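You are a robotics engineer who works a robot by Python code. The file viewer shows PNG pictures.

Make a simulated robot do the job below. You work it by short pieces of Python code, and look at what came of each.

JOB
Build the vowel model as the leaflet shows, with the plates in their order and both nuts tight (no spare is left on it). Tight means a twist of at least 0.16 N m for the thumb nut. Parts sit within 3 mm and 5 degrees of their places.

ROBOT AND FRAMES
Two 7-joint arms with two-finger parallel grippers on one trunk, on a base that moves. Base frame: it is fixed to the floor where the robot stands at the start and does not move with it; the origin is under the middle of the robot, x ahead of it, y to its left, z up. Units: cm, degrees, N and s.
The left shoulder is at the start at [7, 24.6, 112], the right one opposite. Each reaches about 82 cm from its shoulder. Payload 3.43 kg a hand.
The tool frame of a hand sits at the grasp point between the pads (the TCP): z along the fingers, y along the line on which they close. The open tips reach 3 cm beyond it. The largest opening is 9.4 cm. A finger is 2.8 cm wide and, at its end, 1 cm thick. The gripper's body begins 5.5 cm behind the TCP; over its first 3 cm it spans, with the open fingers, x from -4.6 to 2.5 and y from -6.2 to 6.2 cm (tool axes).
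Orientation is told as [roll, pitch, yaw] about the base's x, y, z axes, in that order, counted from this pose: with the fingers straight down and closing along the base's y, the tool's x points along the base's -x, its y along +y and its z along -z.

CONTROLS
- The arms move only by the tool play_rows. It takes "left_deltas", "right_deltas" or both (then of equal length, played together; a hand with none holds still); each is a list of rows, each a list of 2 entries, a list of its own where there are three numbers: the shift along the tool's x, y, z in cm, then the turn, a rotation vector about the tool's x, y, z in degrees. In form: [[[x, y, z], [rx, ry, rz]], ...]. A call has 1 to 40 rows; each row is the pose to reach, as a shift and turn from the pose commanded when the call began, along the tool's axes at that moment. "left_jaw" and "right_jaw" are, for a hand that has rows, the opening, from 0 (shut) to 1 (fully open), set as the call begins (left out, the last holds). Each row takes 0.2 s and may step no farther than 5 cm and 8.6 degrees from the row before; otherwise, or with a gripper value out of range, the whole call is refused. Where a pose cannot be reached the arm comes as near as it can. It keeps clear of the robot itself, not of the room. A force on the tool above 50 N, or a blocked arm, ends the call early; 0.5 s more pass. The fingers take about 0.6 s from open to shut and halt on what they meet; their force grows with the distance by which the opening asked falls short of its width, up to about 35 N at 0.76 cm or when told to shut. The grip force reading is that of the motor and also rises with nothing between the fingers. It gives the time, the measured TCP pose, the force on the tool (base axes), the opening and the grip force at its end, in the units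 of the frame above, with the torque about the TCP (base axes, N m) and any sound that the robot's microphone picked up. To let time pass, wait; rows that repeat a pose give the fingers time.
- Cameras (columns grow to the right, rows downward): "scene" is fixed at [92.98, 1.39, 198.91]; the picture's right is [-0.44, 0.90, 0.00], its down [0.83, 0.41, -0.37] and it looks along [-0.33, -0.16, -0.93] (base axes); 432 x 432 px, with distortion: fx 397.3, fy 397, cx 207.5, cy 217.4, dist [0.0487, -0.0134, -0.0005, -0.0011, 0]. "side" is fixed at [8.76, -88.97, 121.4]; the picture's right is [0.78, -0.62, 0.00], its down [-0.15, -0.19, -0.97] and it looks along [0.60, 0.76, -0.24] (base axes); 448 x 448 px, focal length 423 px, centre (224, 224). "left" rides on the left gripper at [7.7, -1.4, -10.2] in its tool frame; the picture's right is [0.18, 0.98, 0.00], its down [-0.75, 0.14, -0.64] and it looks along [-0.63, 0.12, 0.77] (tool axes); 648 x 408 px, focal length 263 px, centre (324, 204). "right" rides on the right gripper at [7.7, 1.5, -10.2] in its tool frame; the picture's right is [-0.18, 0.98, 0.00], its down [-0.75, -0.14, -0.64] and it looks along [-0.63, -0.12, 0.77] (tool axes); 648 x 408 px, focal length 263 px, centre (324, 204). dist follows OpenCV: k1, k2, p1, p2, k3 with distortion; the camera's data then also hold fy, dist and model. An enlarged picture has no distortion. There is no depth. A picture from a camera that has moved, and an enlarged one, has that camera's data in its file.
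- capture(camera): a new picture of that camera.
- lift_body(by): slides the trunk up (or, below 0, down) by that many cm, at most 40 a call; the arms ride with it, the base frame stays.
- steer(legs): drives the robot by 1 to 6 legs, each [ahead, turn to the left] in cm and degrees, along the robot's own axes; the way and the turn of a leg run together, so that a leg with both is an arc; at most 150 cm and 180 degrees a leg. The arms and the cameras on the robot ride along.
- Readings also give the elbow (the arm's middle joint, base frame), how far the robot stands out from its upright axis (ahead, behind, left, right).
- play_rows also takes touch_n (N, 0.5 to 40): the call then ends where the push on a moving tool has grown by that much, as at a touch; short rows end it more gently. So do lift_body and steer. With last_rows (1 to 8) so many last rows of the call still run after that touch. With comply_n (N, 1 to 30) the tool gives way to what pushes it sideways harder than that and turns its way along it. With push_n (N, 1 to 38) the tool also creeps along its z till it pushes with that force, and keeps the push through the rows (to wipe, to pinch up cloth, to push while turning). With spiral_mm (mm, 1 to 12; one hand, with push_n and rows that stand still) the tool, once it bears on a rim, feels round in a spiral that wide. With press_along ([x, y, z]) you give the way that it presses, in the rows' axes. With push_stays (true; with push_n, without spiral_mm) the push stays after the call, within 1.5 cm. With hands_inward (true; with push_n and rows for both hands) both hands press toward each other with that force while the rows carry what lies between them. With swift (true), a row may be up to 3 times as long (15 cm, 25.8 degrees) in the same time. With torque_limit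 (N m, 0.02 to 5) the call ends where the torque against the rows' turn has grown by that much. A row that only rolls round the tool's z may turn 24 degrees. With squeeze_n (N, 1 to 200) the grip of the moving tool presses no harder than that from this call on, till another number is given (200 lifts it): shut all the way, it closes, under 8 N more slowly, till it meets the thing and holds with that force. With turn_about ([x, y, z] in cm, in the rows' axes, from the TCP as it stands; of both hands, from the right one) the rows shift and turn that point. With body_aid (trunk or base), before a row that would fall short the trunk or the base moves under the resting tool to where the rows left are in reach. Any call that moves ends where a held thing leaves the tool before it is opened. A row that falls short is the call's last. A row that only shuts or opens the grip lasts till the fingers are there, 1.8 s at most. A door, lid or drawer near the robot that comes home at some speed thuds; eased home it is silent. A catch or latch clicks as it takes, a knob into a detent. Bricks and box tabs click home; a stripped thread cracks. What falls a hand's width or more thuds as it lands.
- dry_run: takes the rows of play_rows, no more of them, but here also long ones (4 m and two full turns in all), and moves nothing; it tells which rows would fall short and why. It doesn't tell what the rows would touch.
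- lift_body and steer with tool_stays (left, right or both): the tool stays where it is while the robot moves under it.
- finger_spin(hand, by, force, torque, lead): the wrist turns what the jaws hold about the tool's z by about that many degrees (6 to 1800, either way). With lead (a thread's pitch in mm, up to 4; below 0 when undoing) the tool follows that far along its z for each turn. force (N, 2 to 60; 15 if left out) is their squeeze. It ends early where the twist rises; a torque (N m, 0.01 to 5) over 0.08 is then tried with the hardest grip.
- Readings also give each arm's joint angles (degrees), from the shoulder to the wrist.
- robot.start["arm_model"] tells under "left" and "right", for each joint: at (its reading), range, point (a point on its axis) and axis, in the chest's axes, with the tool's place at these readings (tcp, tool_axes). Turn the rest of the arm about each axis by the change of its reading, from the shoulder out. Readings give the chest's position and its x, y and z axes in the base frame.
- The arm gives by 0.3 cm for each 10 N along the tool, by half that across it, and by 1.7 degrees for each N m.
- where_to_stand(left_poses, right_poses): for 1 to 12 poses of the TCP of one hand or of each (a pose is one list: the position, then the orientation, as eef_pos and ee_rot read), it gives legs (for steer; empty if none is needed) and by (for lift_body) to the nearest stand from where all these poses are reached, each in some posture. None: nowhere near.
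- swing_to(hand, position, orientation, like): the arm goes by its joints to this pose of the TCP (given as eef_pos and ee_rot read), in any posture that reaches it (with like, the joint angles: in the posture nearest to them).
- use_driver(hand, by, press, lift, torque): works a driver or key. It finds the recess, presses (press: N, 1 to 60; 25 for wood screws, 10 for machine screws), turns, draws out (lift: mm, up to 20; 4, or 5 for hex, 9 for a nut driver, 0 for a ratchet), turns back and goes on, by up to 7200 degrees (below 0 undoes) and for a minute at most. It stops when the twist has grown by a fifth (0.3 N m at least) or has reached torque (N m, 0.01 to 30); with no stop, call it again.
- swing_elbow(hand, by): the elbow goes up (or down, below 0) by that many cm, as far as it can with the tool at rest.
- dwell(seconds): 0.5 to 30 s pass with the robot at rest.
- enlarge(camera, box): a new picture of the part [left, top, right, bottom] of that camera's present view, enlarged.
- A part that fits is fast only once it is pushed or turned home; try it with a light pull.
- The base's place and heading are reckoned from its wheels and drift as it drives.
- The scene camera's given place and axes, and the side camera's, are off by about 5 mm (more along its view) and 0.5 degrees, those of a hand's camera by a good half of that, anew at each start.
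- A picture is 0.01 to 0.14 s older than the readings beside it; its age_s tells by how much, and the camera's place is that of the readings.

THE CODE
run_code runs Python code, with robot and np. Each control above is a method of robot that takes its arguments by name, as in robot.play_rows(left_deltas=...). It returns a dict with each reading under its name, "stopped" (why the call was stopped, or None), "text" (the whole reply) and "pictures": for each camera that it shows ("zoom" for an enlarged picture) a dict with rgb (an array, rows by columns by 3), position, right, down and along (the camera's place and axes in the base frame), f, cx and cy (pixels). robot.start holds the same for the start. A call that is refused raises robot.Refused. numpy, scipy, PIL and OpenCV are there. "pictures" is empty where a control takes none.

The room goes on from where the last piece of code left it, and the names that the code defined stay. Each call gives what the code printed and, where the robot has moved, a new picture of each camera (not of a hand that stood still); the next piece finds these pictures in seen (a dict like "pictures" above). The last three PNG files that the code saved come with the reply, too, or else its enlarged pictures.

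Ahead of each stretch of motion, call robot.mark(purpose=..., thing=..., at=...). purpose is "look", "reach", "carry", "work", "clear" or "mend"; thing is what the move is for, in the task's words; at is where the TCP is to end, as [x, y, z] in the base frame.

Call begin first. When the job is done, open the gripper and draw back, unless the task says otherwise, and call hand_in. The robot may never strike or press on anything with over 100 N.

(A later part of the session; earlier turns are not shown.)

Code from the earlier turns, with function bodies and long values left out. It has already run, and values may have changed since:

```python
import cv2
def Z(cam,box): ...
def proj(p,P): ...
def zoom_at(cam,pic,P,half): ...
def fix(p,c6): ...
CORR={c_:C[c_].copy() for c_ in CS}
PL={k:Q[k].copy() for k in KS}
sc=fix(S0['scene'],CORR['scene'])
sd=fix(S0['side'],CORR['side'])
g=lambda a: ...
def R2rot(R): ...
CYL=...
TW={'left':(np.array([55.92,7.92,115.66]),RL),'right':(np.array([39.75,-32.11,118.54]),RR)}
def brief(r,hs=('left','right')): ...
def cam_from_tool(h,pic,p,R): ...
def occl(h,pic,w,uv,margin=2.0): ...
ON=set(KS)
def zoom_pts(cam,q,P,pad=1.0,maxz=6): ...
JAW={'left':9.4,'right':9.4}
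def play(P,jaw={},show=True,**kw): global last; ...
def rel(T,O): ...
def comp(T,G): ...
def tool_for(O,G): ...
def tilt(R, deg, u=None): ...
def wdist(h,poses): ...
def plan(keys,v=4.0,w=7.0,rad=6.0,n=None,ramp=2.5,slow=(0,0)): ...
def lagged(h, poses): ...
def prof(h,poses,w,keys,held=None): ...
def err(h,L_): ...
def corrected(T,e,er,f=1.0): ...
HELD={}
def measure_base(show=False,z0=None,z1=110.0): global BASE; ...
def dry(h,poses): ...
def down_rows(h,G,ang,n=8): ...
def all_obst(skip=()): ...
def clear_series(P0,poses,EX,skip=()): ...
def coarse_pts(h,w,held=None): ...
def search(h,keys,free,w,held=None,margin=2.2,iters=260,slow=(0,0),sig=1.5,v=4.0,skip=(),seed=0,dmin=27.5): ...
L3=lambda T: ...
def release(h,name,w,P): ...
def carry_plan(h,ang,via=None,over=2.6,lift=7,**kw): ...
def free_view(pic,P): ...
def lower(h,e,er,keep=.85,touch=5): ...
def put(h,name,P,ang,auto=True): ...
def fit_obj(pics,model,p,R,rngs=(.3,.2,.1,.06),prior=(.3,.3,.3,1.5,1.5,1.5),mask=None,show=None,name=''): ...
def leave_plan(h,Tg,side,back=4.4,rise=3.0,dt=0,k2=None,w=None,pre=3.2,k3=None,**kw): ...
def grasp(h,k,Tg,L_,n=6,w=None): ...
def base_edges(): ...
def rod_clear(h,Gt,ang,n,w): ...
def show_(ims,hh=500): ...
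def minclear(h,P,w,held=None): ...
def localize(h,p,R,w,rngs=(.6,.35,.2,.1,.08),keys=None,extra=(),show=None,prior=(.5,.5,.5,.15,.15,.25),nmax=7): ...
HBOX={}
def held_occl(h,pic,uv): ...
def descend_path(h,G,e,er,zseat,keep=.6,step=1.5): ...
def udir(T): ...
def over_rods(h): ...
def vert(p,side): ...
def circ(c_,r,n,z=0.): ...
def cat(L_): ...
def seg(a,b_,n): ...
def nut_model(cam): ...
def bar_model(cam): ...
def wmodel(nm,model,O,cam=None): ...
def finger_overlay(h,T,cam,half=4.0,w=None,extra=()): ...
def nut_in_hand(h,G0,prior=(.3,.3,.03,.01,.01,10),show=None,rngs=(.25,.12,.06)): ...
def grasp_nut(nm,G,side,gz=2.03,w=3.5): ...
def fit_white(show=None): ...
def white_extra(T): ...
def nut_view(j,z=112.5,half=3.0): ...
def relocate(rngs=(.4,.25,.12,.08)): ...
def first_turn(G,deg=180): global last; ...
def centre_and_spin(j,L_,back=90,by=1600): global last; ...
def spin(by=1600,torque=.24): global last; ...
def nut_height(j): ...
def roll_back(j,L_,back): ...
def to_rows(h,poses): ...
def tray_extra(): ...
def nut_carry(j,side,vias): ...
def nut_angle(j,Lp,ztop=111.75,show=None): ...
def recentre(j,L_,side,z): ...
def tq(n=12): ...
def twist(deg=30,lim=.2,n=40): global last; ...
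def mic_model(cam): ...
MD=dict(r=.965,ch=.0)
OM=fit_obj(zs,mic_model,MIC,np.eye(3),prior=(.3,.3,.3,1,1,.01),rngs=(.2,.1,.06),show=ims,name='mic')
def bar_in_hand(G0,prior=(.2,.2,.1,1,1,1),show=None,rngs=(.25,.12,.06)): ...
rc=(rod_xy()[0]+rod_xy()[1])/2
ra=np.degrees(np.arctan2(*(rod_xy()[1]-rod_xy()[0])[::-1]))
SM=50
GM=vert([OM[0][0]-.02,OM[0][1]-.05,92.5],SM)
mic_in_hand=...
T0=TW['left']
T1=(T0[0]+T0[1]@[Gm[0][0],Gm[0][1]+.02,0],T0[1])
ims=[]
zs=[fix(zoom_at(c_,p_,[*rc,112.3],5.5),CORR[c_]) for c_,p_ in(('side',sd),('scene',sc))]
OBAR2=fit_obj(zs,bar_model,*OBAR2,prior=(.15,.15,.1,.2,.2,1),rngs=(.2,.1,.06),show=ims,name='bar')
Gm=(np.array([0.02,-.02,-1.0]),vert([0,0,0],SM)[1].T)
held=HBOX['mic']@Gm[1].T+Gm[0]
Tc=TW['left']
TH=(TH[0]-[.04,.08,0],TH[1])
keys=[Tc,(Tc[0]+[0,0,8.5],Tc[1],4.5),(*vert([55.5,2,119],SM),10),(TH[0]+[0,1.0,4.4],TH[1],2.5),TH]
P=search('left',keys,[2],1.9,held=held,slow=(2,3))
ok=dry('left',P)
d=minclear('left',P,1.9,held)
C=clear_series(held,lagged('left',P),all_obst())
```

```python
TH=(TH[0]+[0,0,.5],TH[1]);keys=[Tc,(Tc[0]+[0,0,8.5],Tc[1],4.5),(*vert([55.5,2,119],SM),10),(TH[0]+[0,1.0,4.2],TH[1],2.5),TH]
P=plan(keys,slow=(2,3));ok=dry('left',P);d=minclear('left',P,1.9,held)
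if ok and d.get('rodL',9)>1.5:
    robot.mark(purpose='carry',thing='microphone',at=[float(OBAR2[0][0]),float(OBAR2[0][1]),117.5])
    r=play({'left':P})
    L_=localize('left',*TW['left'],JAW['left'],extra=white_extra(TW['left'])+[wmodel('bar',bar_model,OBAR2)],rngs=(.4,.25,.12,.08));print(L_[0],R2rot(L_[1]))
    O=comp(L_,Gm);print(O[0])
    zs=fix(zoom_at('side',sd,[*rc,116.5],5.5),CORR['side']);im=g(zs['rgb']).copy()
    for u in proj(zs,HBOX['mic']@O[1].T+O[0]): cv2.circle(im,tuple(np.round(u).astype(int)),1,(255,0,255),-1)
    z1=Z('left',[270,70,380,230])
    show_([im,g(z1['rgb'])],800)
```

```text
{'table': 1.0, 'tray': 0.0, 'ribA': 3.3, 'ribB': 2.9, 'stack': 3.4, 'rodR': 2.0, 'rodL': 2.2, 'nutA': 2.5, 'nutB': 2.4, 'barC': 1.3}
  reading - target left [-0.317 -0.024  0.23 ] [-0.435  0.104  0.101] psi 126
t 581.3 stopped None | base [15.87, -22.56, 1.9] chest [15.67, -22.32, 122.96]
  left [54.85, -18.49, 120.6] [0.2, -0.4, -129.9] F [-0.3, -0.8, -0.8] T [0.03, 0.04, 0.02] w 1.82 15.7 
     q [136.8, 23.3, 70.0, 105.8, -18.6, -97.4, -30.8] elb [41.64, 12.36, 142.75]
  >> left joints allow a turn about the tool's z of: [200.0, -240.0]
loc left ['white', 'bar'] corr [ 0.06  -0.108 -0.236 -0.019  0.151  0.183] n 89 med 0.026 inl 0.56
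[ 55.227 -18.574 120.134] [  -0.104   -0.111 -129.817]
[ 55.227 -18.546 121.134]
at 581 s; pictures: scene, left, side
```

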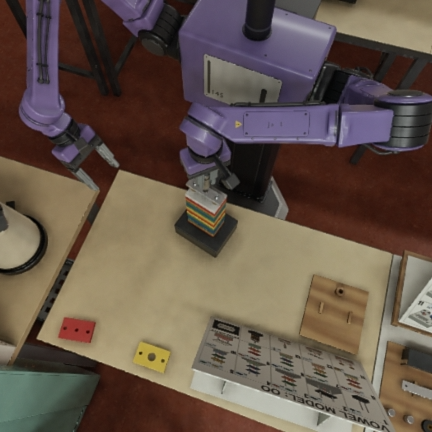

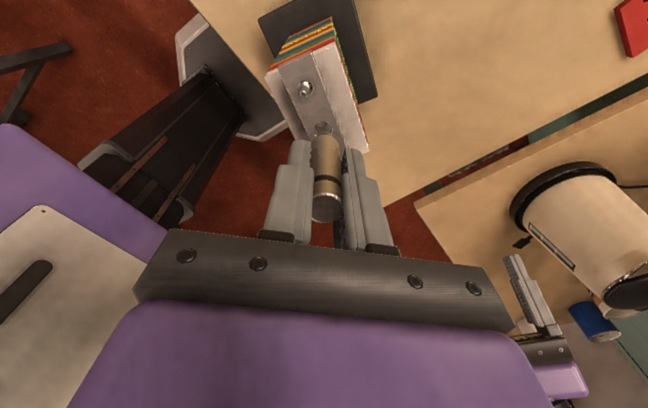

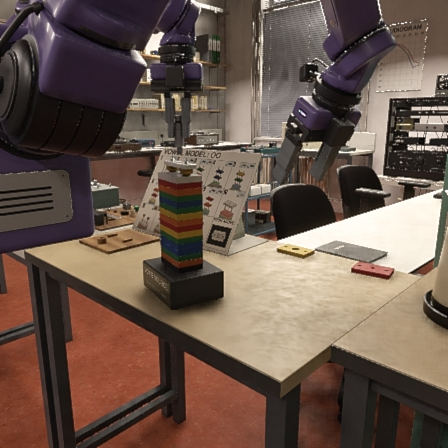

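```python
zs=fix(zoom_at('side',sd,[*rc,116.5],5.5),CORR['side']);im=g(zs['rgb']).copy()
for u in proj(zs,HBOX['mic']@O[1].T+O[0]): cv2.circle(im,tuple(np.round(u).astype(int)),1,(255,0,255),-1)
z1=Z('left',[250,40,400,230]);print(im.shape,z1['rgb'].shape)
show_([im,g(z1['rgb'])],700)
```

```text
(448, 448, 3) (408, 648, 3)
at 581 s; pictures: v092.png
```

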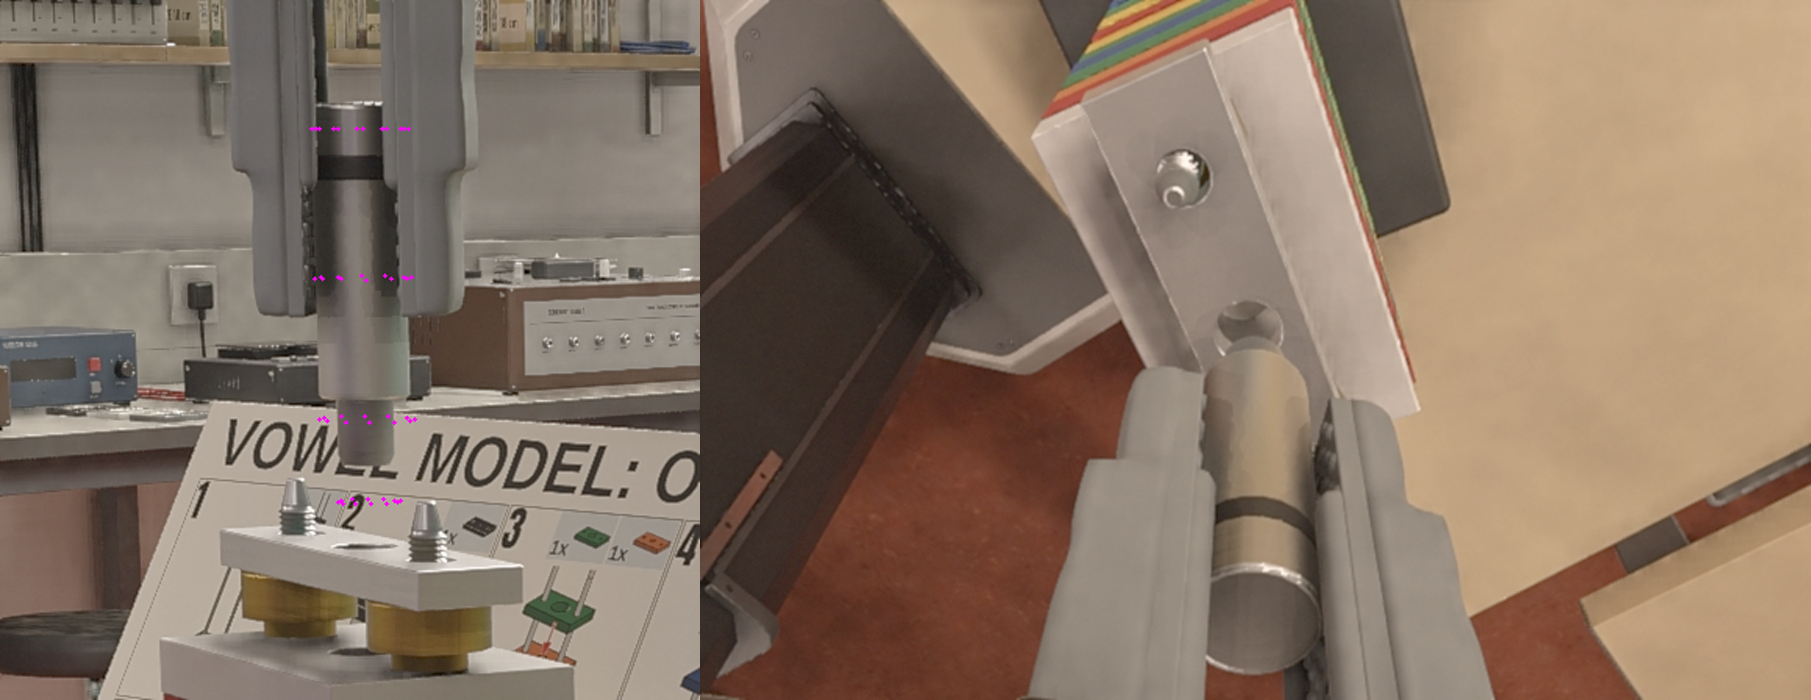

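```python
L_=localize('left',TW['left'][0]+[.05,.08,.17],TW['left'][1],JAW['left'],extra=white_extra(TW['left'])+[wmodel('bar',bar_model,OBAR2)],rngs=(.2,.12,.08,.06),prior=(.2,.2,.08,.15,.15,.25));print(L_[0],R2rot(L_[1]))
def mic_model2(cam):
    d=np.array([cam[0],cam[1],0.]);D=np.linalg.norm(d);d/=D;n=np.array([-d[1],d[0],0]);out=[]
    for r_,z0,z1,N in((MD['r'],-2.0,-MD['L']+.15,16),(MD['s'],-MD['L']-.1,-MD['L']-MD['l']+.2,8)):
        c_=r_/D;s_=np.sqrt(1-c_*c_)
        if cam[2]>3 and r_<.9: continue
        for s in(-1,1):
            b=r_*(c_*d+s*s_*n);out.append(seg(b+[0,0,z0],b+[0,0,z1],N))
    a0=np.arctan2(d[1],d[0])
    def arc(r_,z_,w,N):
        a=a0+np.linspace(-w,w,N);return np.stack([r_*np.cos(a),r_*np.sin(a),np.full(N,z_)],1),np.stack([-np.sin(a),np.cos(a),0*a],1)
    out.append(arc(MD['r']-.02,-MD['L'],.7,10))
    if cam[2]>3: out.append(arc(-MD['r']+.04,0,.6,10))
    else: out+= [arc(MD['r']-.1,0,.5,8),arc(MD['s']-.1,-MD['L']-MD['l'],.7,8)]
    return cat(out)
MD=dict(r=.95,s=.585,L=6.1,l=1.35)
full=robot.capture(camera='left')['pictures']['left'];q=cam_from_tool('left',full,L_[0],L_[1])
zl=cam_from_tool('left',Z('left',[275,105,375,230]),L_[0],L_[1]);zs=fix(zoom_at('side',sd,[*rc,117.3],4.0),CORR['side'])
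O0=(np.array([*OBAR2[0][:2],121.68]),np.eye(3));ims=[]
Om=fit_obj([zs,zl],mic_model2,*O0,prior=(.2,.2,.1,.7,.7,.01),rngs=(.2,.1,.06),mask=lambda i,q,uv:occl('left',q,JAW['left']+.1,uv,margin=.2) if i==1 else np.zeros(len(uv),bool),show=ims,name='mic')
print(Om[0],Om[1][:,2],'tip',Om[0]+Om[1]@[0,0,-7.45],'hole',OBAR2[0])
for im,q_ in zip(ims,(zs,zl)):
    for u in proj(q_,circ(OBAR2[0][:2],.65,24,OBAR2[0][2])[0]): cv2.circle(im,tuple(np.round(u).astype(int)),1,(0,255,0),-1)
show_([ims[0][:,120:330],ims[1][:,200:450]],900)
```

```text
loc left ['white', 'bar'] corr [ 0.089 -0.038 -0.121  0.045  0.222 -0.108] n 92 med 0.013 inl 0.72
[ 55.306 -18.424 120.419] [  -0.198   -0.108 -130.108]
fit mic corr [-0.016  0.256 -0.018 -1.566 -1.443  0.   ] n 99 med 0.027 inl 0.53
[ 55.189 -18.102 121.662] [-0.025  0.027  0.999] tip [ 55.376 -18.305 114.218] hole [ 55.205 -18.358 112.564]
at 581 s; pictures: v093.png
```

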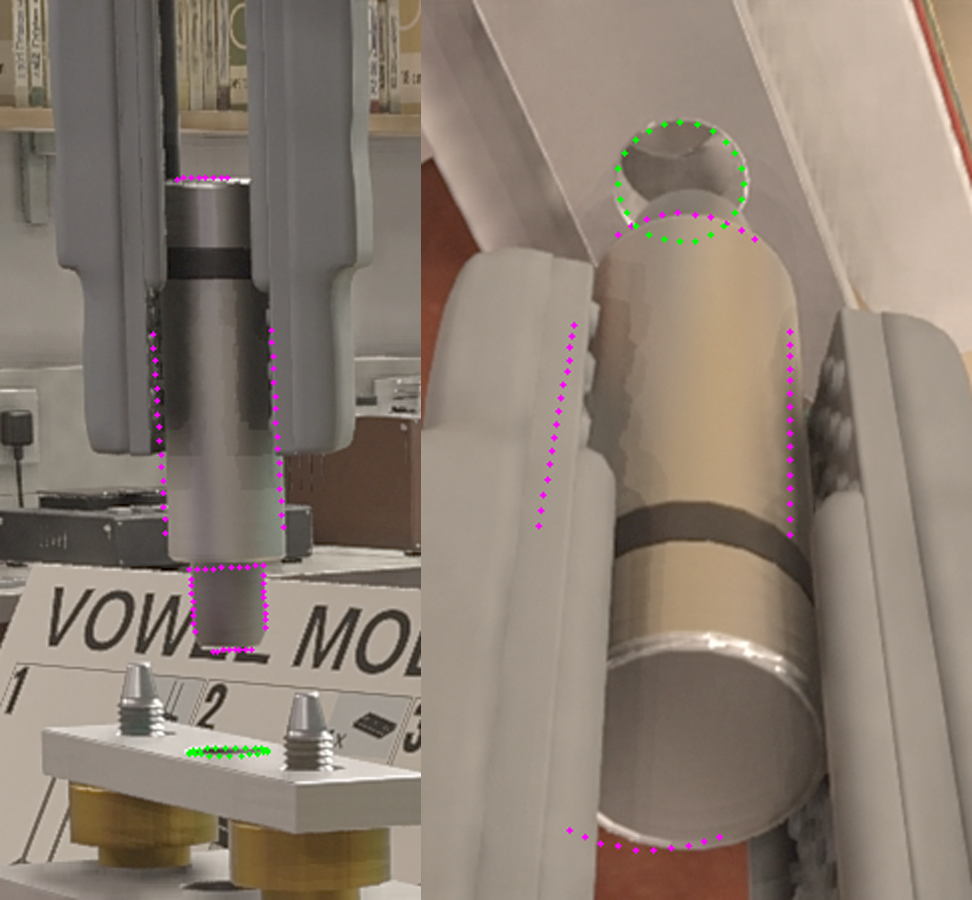

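```python
def rect(q,c,ex,ey,hx,hy,s=200):
    X,Y=np.meshgrid((np.arange(int(2*hx*s))+.5)/s-hx,hy-(np.arange(int(2*hy*s))+.5)/s)
    uv=proj(q,c+X.reshape(-1,1)*ex+Y.reshape(-1,1)*ey).astype(np.float32)
    return g(cv2.remap(q['rgb'],uv[:,0].reshape(X.shape),uv[:,1].reshape(X.shape),cv2.INTER_CUBIC)).copy()
H=OBAR2[0];dv=np.array([*(H[:2]-sd['position'][:2]),0]);dv/=np.linalg.norm(dv);ex=np.array([dv[1],-dv[0],0])
zs=fix(Z('side',[*(proj(sd,H+[0,0,2.3])[0]-37),*(proj(sd,H+[0,0,2.3])[0]+37)]),CORR['side'])
zs2=fix(Z('side',[*(proj(sd,H+[0,0,2.3])[0]-16),*(proj(sd,H+[0,0,2.3])[0]+16)]),CORR['side']);print(zs['f'],zs2['f'])
a=rect(zs2,H+[0,0,2.2],ex,np.array([0,0,1.]),1.5,2.6,170)
for x_ in(-.95,-.65,0,.65,.95):
    for y_ in range(0,a.shape[0],12): cv2.circle(a,(int((x_+1.5)*170),y_),0,(255,0,255),-1)
for z_ in(0,1,2,3,4): cv2.line(a,(0,int((4.8-z_)*170)),(25,int((4.8-z_)*170)),(0,255,0),1)
zl=cam_from_tool('left',Z('left',[300,112,352,160]),L_[0],L_[1]);tx=L_[1][:,0].copy();tx[2]=0;ty=np.array([tx[1],-tx[0],0])
outs=[a]
for z_,r_ in((H[2],.65),(114.33,.585),(115.58,.95)):
    b=rect(zl,np.array([*H[:2],z_]),-ty,tx,1.3,1.3,170)[:,::-1].copy() if False else rect(zl,np.array([*H[:2],z_]),ty,tx,1.3,1.3,170)
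    for t in np.linspace(0,2*np.pi,36,endpoint=False): cv2.circle(b,(int((1.3+r_*np.cos(t))*170),int((1.3+r_*np.sin(t))*170)),1,(255,0,255),-1)
    outs.append(b)
print(ex,tx,ty)
im=np.zeros((884,510+884,3),np.uint8);im[:a.shape[0],:510]=a[:884];im[:442,510:952]=outs[1];im[:442,952:]=outs[2];im[442:,510:952]=outs[3]
show_([im],884)
```

```text
2558.3 5916.1
[ 0.839 -0.544  0.   ] [0.644 0.765 0.   ] [ 0.765 -0.644  0.   ]
at 581 s; pictures: v094.png
```

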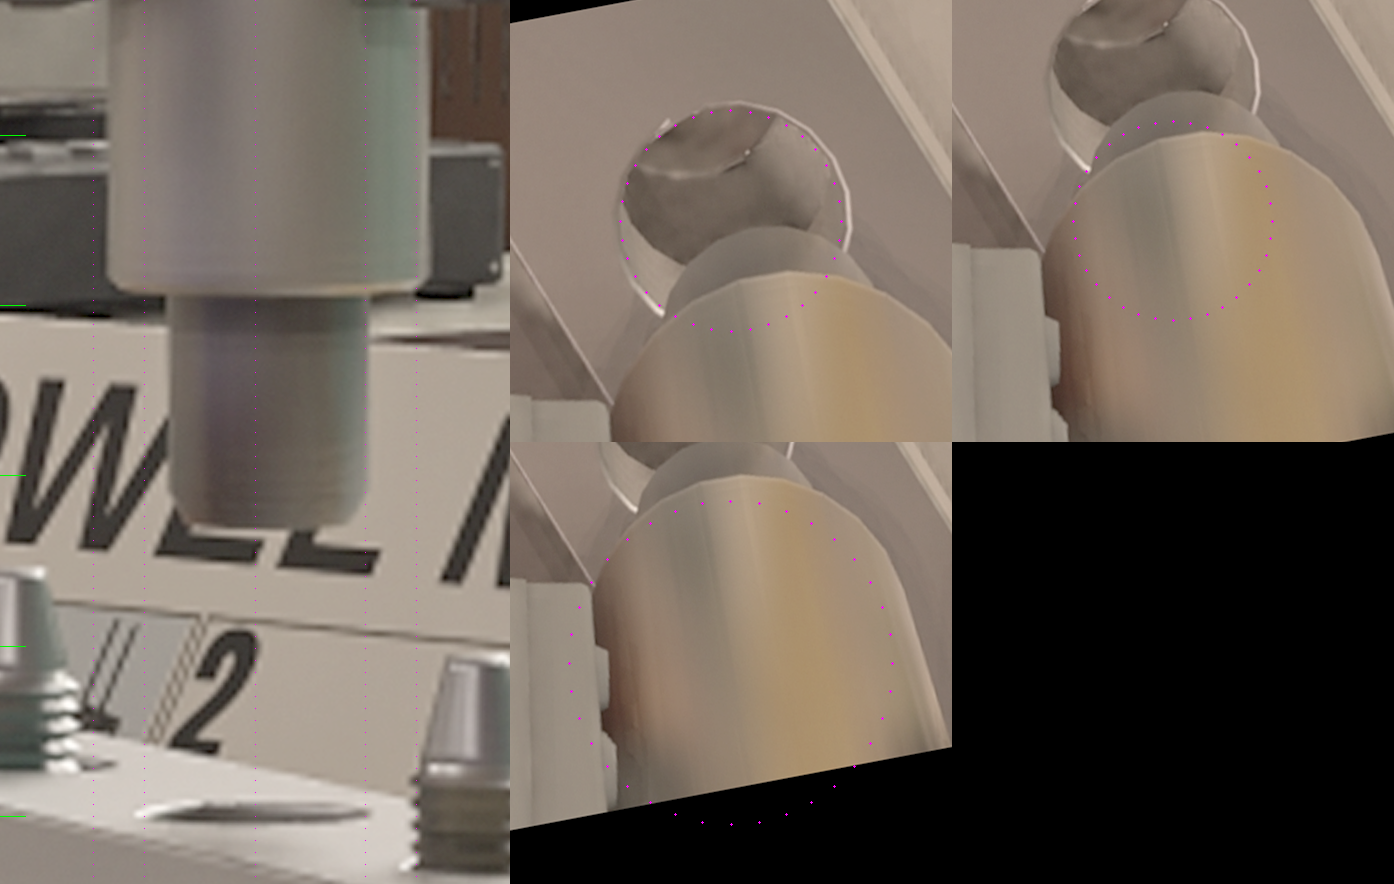

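```python
T0=TW['left'];dd=np.array([-.185,-.12,0])
ds=[.2,.6,1.0,1.35,1.65,1.9,2.2,2.55,2.85,3.02,3.12,3.2,3.28]
P=[(T0[0]+dd*min(1,(i+1)/2)-[0,0,d],T0[1]) for i,d in enumerate(ds)]
r=play({'left':P},touch_n=4)
zs2=fix(Z('side',[*(proj(sd,H+[0,0,1.0])[0]-22),*(proj(sd,H+[0,0,1.0])[0]+22)]),CORR['side'])
z1=Z('left',[250,60,400,230])
show_([g(zs2['rgb']),g(z1['rgb'])],600)
```

```text
pose taken from the reading: left
  reading - target left [-0.272  0.006  0.27 ] [-0.435  0.104  0.101] psi 125
t 584.7 stopped stopped in row 13 (left hand): the force on the tool changed by as much as was asked; the commanded pose now lies on the row's line, as far along as the tool got | base [15.87, -22.56, 1.9] chest [15.62, -22.27, 122.98]
  left [54.71, -18.58, 117.36] [0.2, -0.4, -129.9] F [0.4, -0.7, 0.1] T [0.01, -0.03, -0.01] w 1.82 15.4 
     q [134.1, 23.4, 69.2, 108.6, -23.7, -93.1, -30.5] elb [42.24, 12.32, 141.72]
  >> left joints allow a turn about the tool's z of: [200.0, -250.0]
  >> stopped in row 13 (left hand): the force on the tool changed by as much as was asked; the commanded pose now lies on the row's line, as far along as the tool got
at 585 s; pictures: scene, left, side, v095.png
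```

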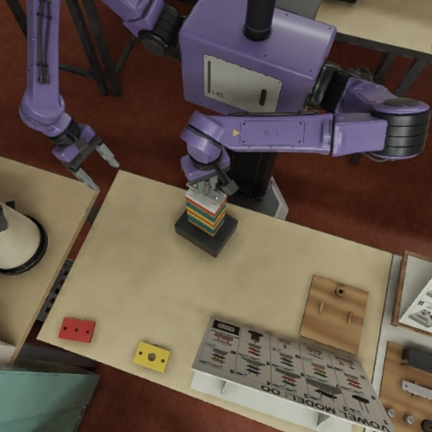

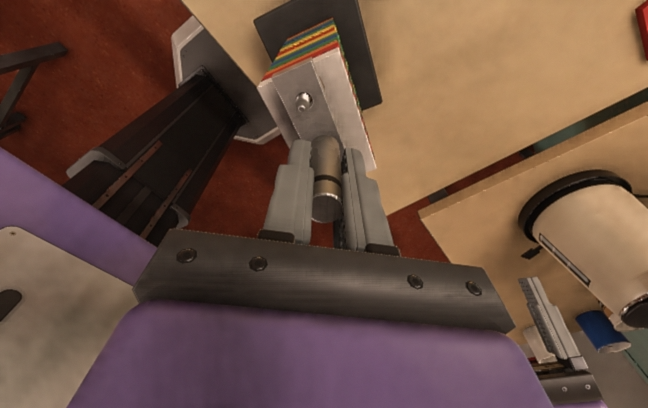

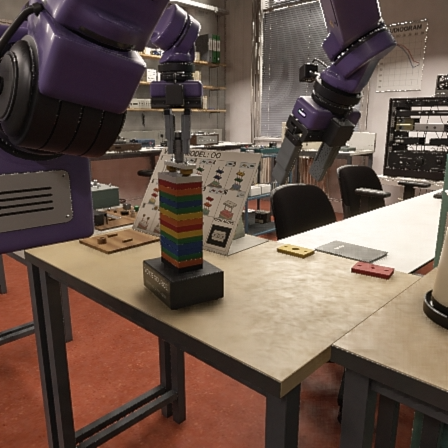

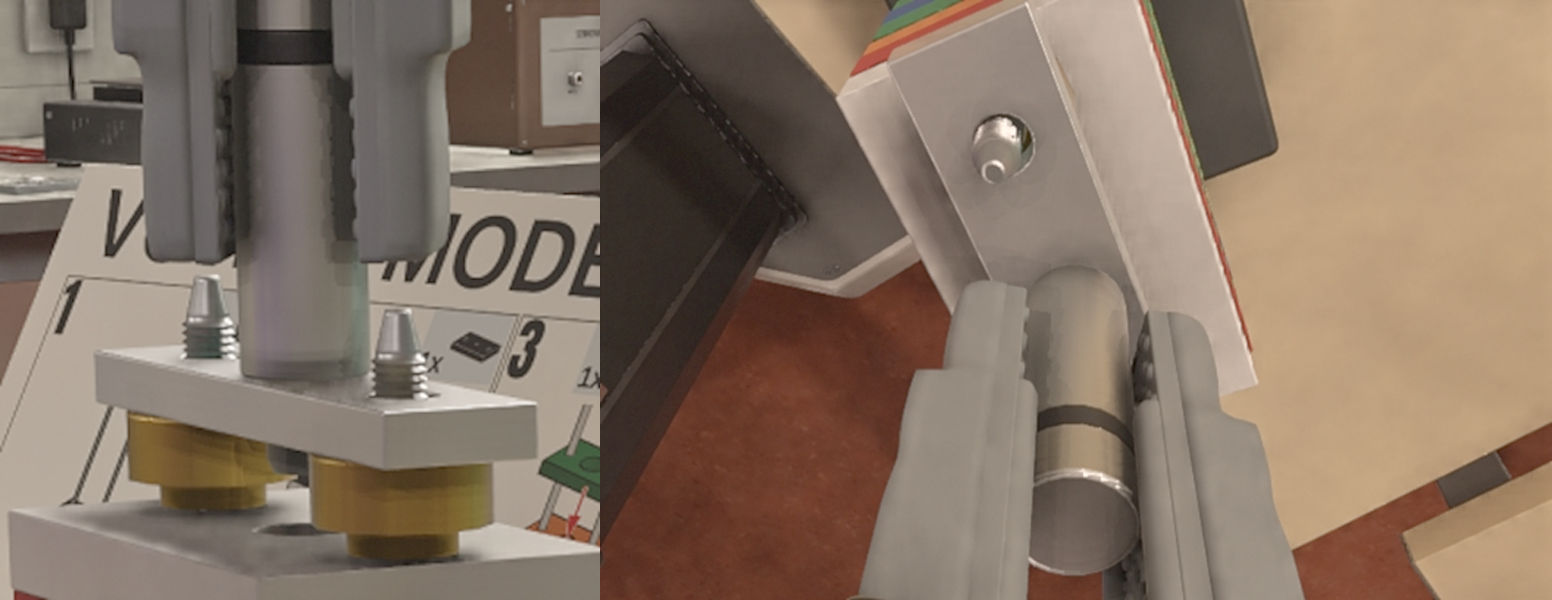

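```python
CYL['mic']=(float(H[0]),float(H[1]),1.0,118.7);HELD.pop('left',None)
TW['left']=(np.array([H[0]-.05,H[1]-.03,117.3]),TW['left'][1]);Tc=TW['left']
keys=[Tc,(Tc[0]+[0,0,7.5],Tc[1],2.2),vert([53,6,124],40)]
P=plan(keys,slow=(2,0));ok=dry('left',P);d=minclear('left',P,4.4);print(len(P),wdist('left',P).min())
for p in P: print(np.round(p[0],1),end=' | ')
if ok and d.get('mic',9)>.9:
    robot.mark(purpose='clear',thing='microphone',at=L3(P[-1]))
    r=play({'left':[Tc]},jaw={'left':4.4},show=False,squeeze_n=200);brief(r,['left'])
    r=play({'left':P})
    za=fix(zoom_at('side',sd,[*rc,103],17),CORR['side']);zb=fix(zoom_at('side',sd,[*rc,114],5),CORR['side']);zc=fix(zoom_at('scene',sc,[*rc,110],10),CORR['scene'])
    show_([g(za['rgb']),g(zb['rgb']),g(zc['rgb'])],600)
```

```text
{'stack': 3.9, 'rodR': 1.1, 'rodL': 1.2, 'nutA': 2.6, 'nutB': 2.6, 'barC': 2.0, 'mic': 1.0}
11 37
[ 55.2 -18.4 117.5] | [ 55.2 -18.4 118.6] | [ 55.2 -18.4 121.7] | [ 55.  -16.7 124.7] | [ 54.7 -12.7 124.6] | [ 54.3  -8.8 124.5] | [ 54.   -4.8 124.4] | [ 53.6  -0.8 124.2] | [ 53.3   3.  124.1] | [ 53.    5.5 124. ] | [ 53.   6. 124.] | t 585.2 stopped None | base [15.87, -22.56, 1.9] chest [15.63, -22.28, 122.98]
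  left [54.73, -18.6, 117.35] [0.2, -0.4, -129.9] F [-0.1, 0.0, -0.5] T [0.0, 0.0, -0.03] w 4.42 0.1 
     q [134.0, 23.3, 69.2, 108.6, -23.7, -93.1, -30.4] elb [42.24, 12.32, 141.72]
  >> left joints allow a turn about the tool's z of: [200.0, -250.0]
  reading - target left [-0.4  -0.2   0.02] [-0.334  0.242  0.1  ] psi 99
t 587.9 stopped None | base [15.87, -22.56, 1.9] chest [15.78, -22.25, 122.8]
  left [52.6, 5.8, 124.02] [0.1, -0.4, -139.9] F [-0.4, 0.5, 0.5] T [0.01, 0.03, 0.01] w 4.42 0.0 
     q [150.1, 66.4, 60.2, 119.2, -11.8, -128.0, -46.0] elb [29.11, 28.26, 134.01]
  >> left joints allow a turn about the tool's z of: [160.0, -230.0]
at 588 s; pictures: scene, left, side, v096.png
```

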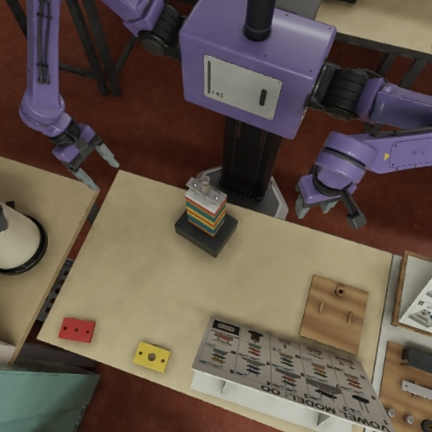

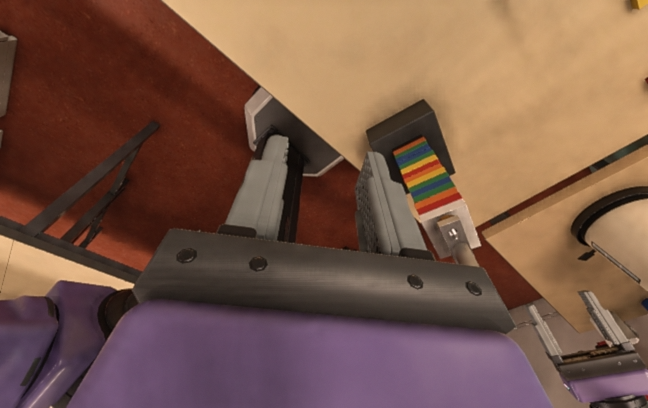

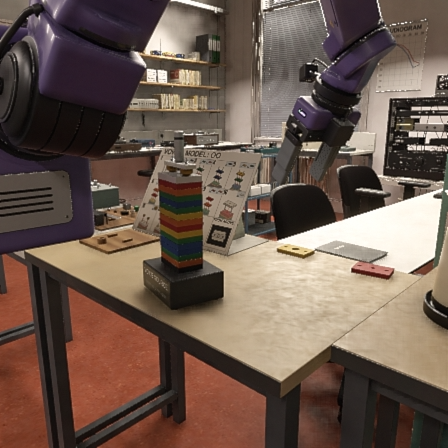

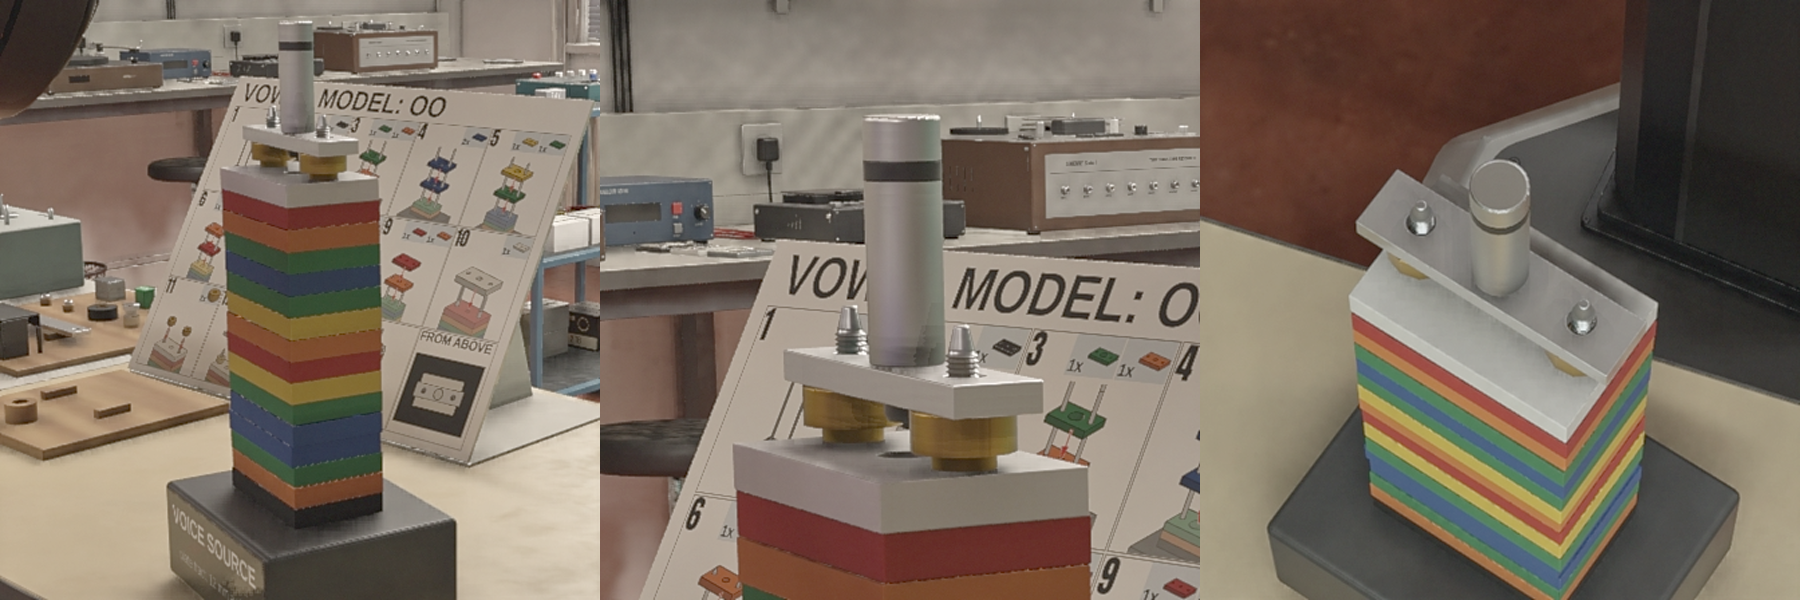

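```python
zs=[fix(zoom_at(c_,p_,[*rc,113.5],6.0),CORR[c_]) for c_,p_ in(('side',sd),('scene',sc))]
OB3=fit_obj(zs,bar_model,*OBAR2,prior=(.15,.15,.1,.5,.5,1),rngs=(.15,.1,.06),name='bar');print('bar',OB3[0],OB3[0][:2]-rc,np.degrees(np.arctan2(OB3[1][1,0],OB3[1][0,0]))-ra)
fw=fit_white();print('white',fw[0],np.degrees(np.arctan2(fw[1][1,0],fw[1][0,0])))
a=rect(zs[0],H+[0,0,2.0],ex,np.array([0,0,1.]),3.6,4.6,80)
for x_ in(-.95,.95):
    for y_ in range(0,a.shape[0],10): cv2.circle(a,(int((x_+3.6)*80),y_),1,(255,0,255),-1)
# leaflet, rectified through the scene camera's enlargement
zA=Z('scene',[190,312,290,412]);zB=Z('scene',[285,335,385,432]);zC=Z('scene',[45,300,185,390])
show_([a,np.rot90(g(zB['rgb']),2),np.rot90(g(zA['rgb']),2)],620)
for k in ('y3','r2'): print(k,PL[k],k in ON)
```

```text
fit bar corr [-0.001  0.036 -0.002  0.069  0.347  0.162] n 168 med 0.018 inl 0.64
bar [ 55.204 -18.322 112.562] [ 0.056 -0.036] -0.17337072137847542
fit white corr [ 0.014  0.01   0.001 -0.029  0.019  0.032] n 231 med 0.019 inl 0.59
white [ 55.13  -18.256 110.337] 82.54545637434063
y3 [ 94.431 -15.001  98.418] True
r2 [ 97.409 -36.897 107.166] True
at 588 s; pictures: v097.png
```

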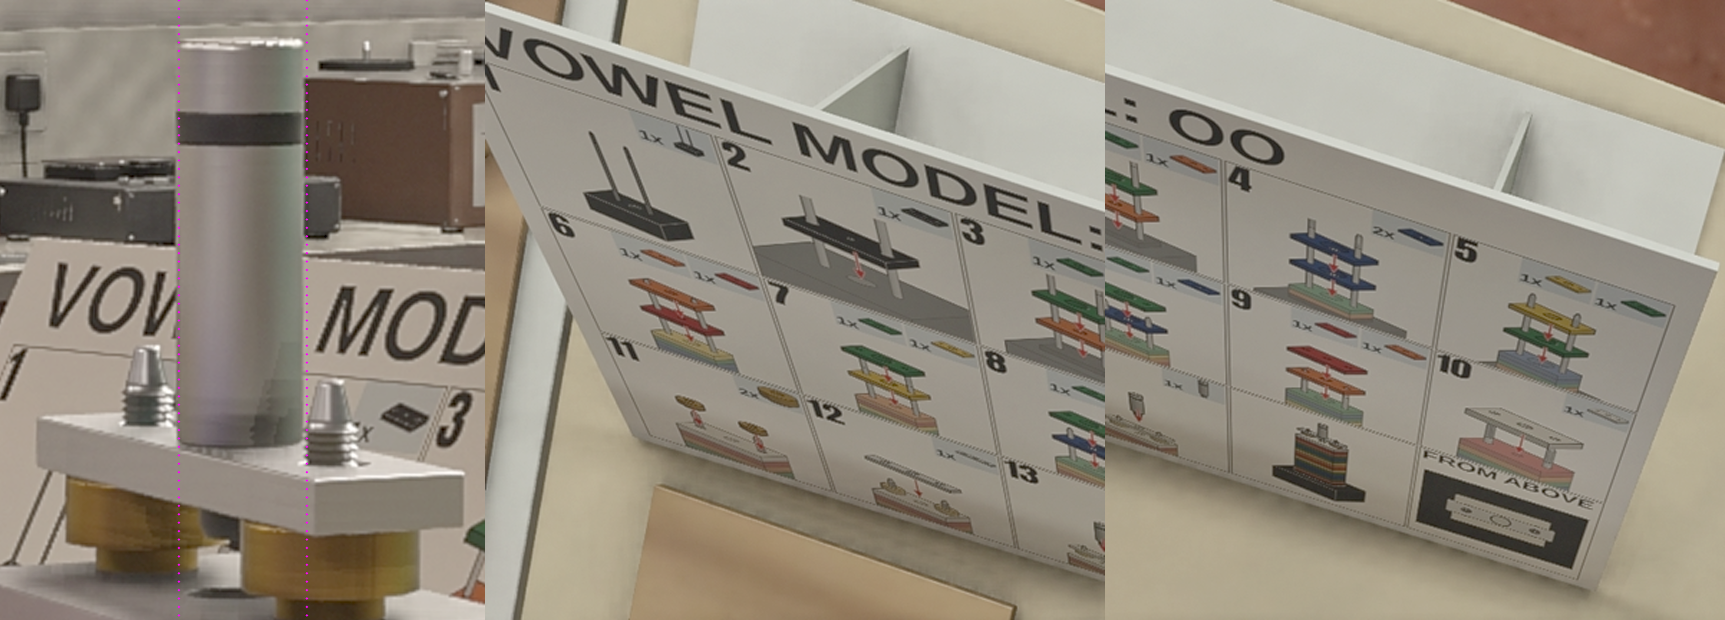

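Request:
hand_in()

```text
Handed in.
```

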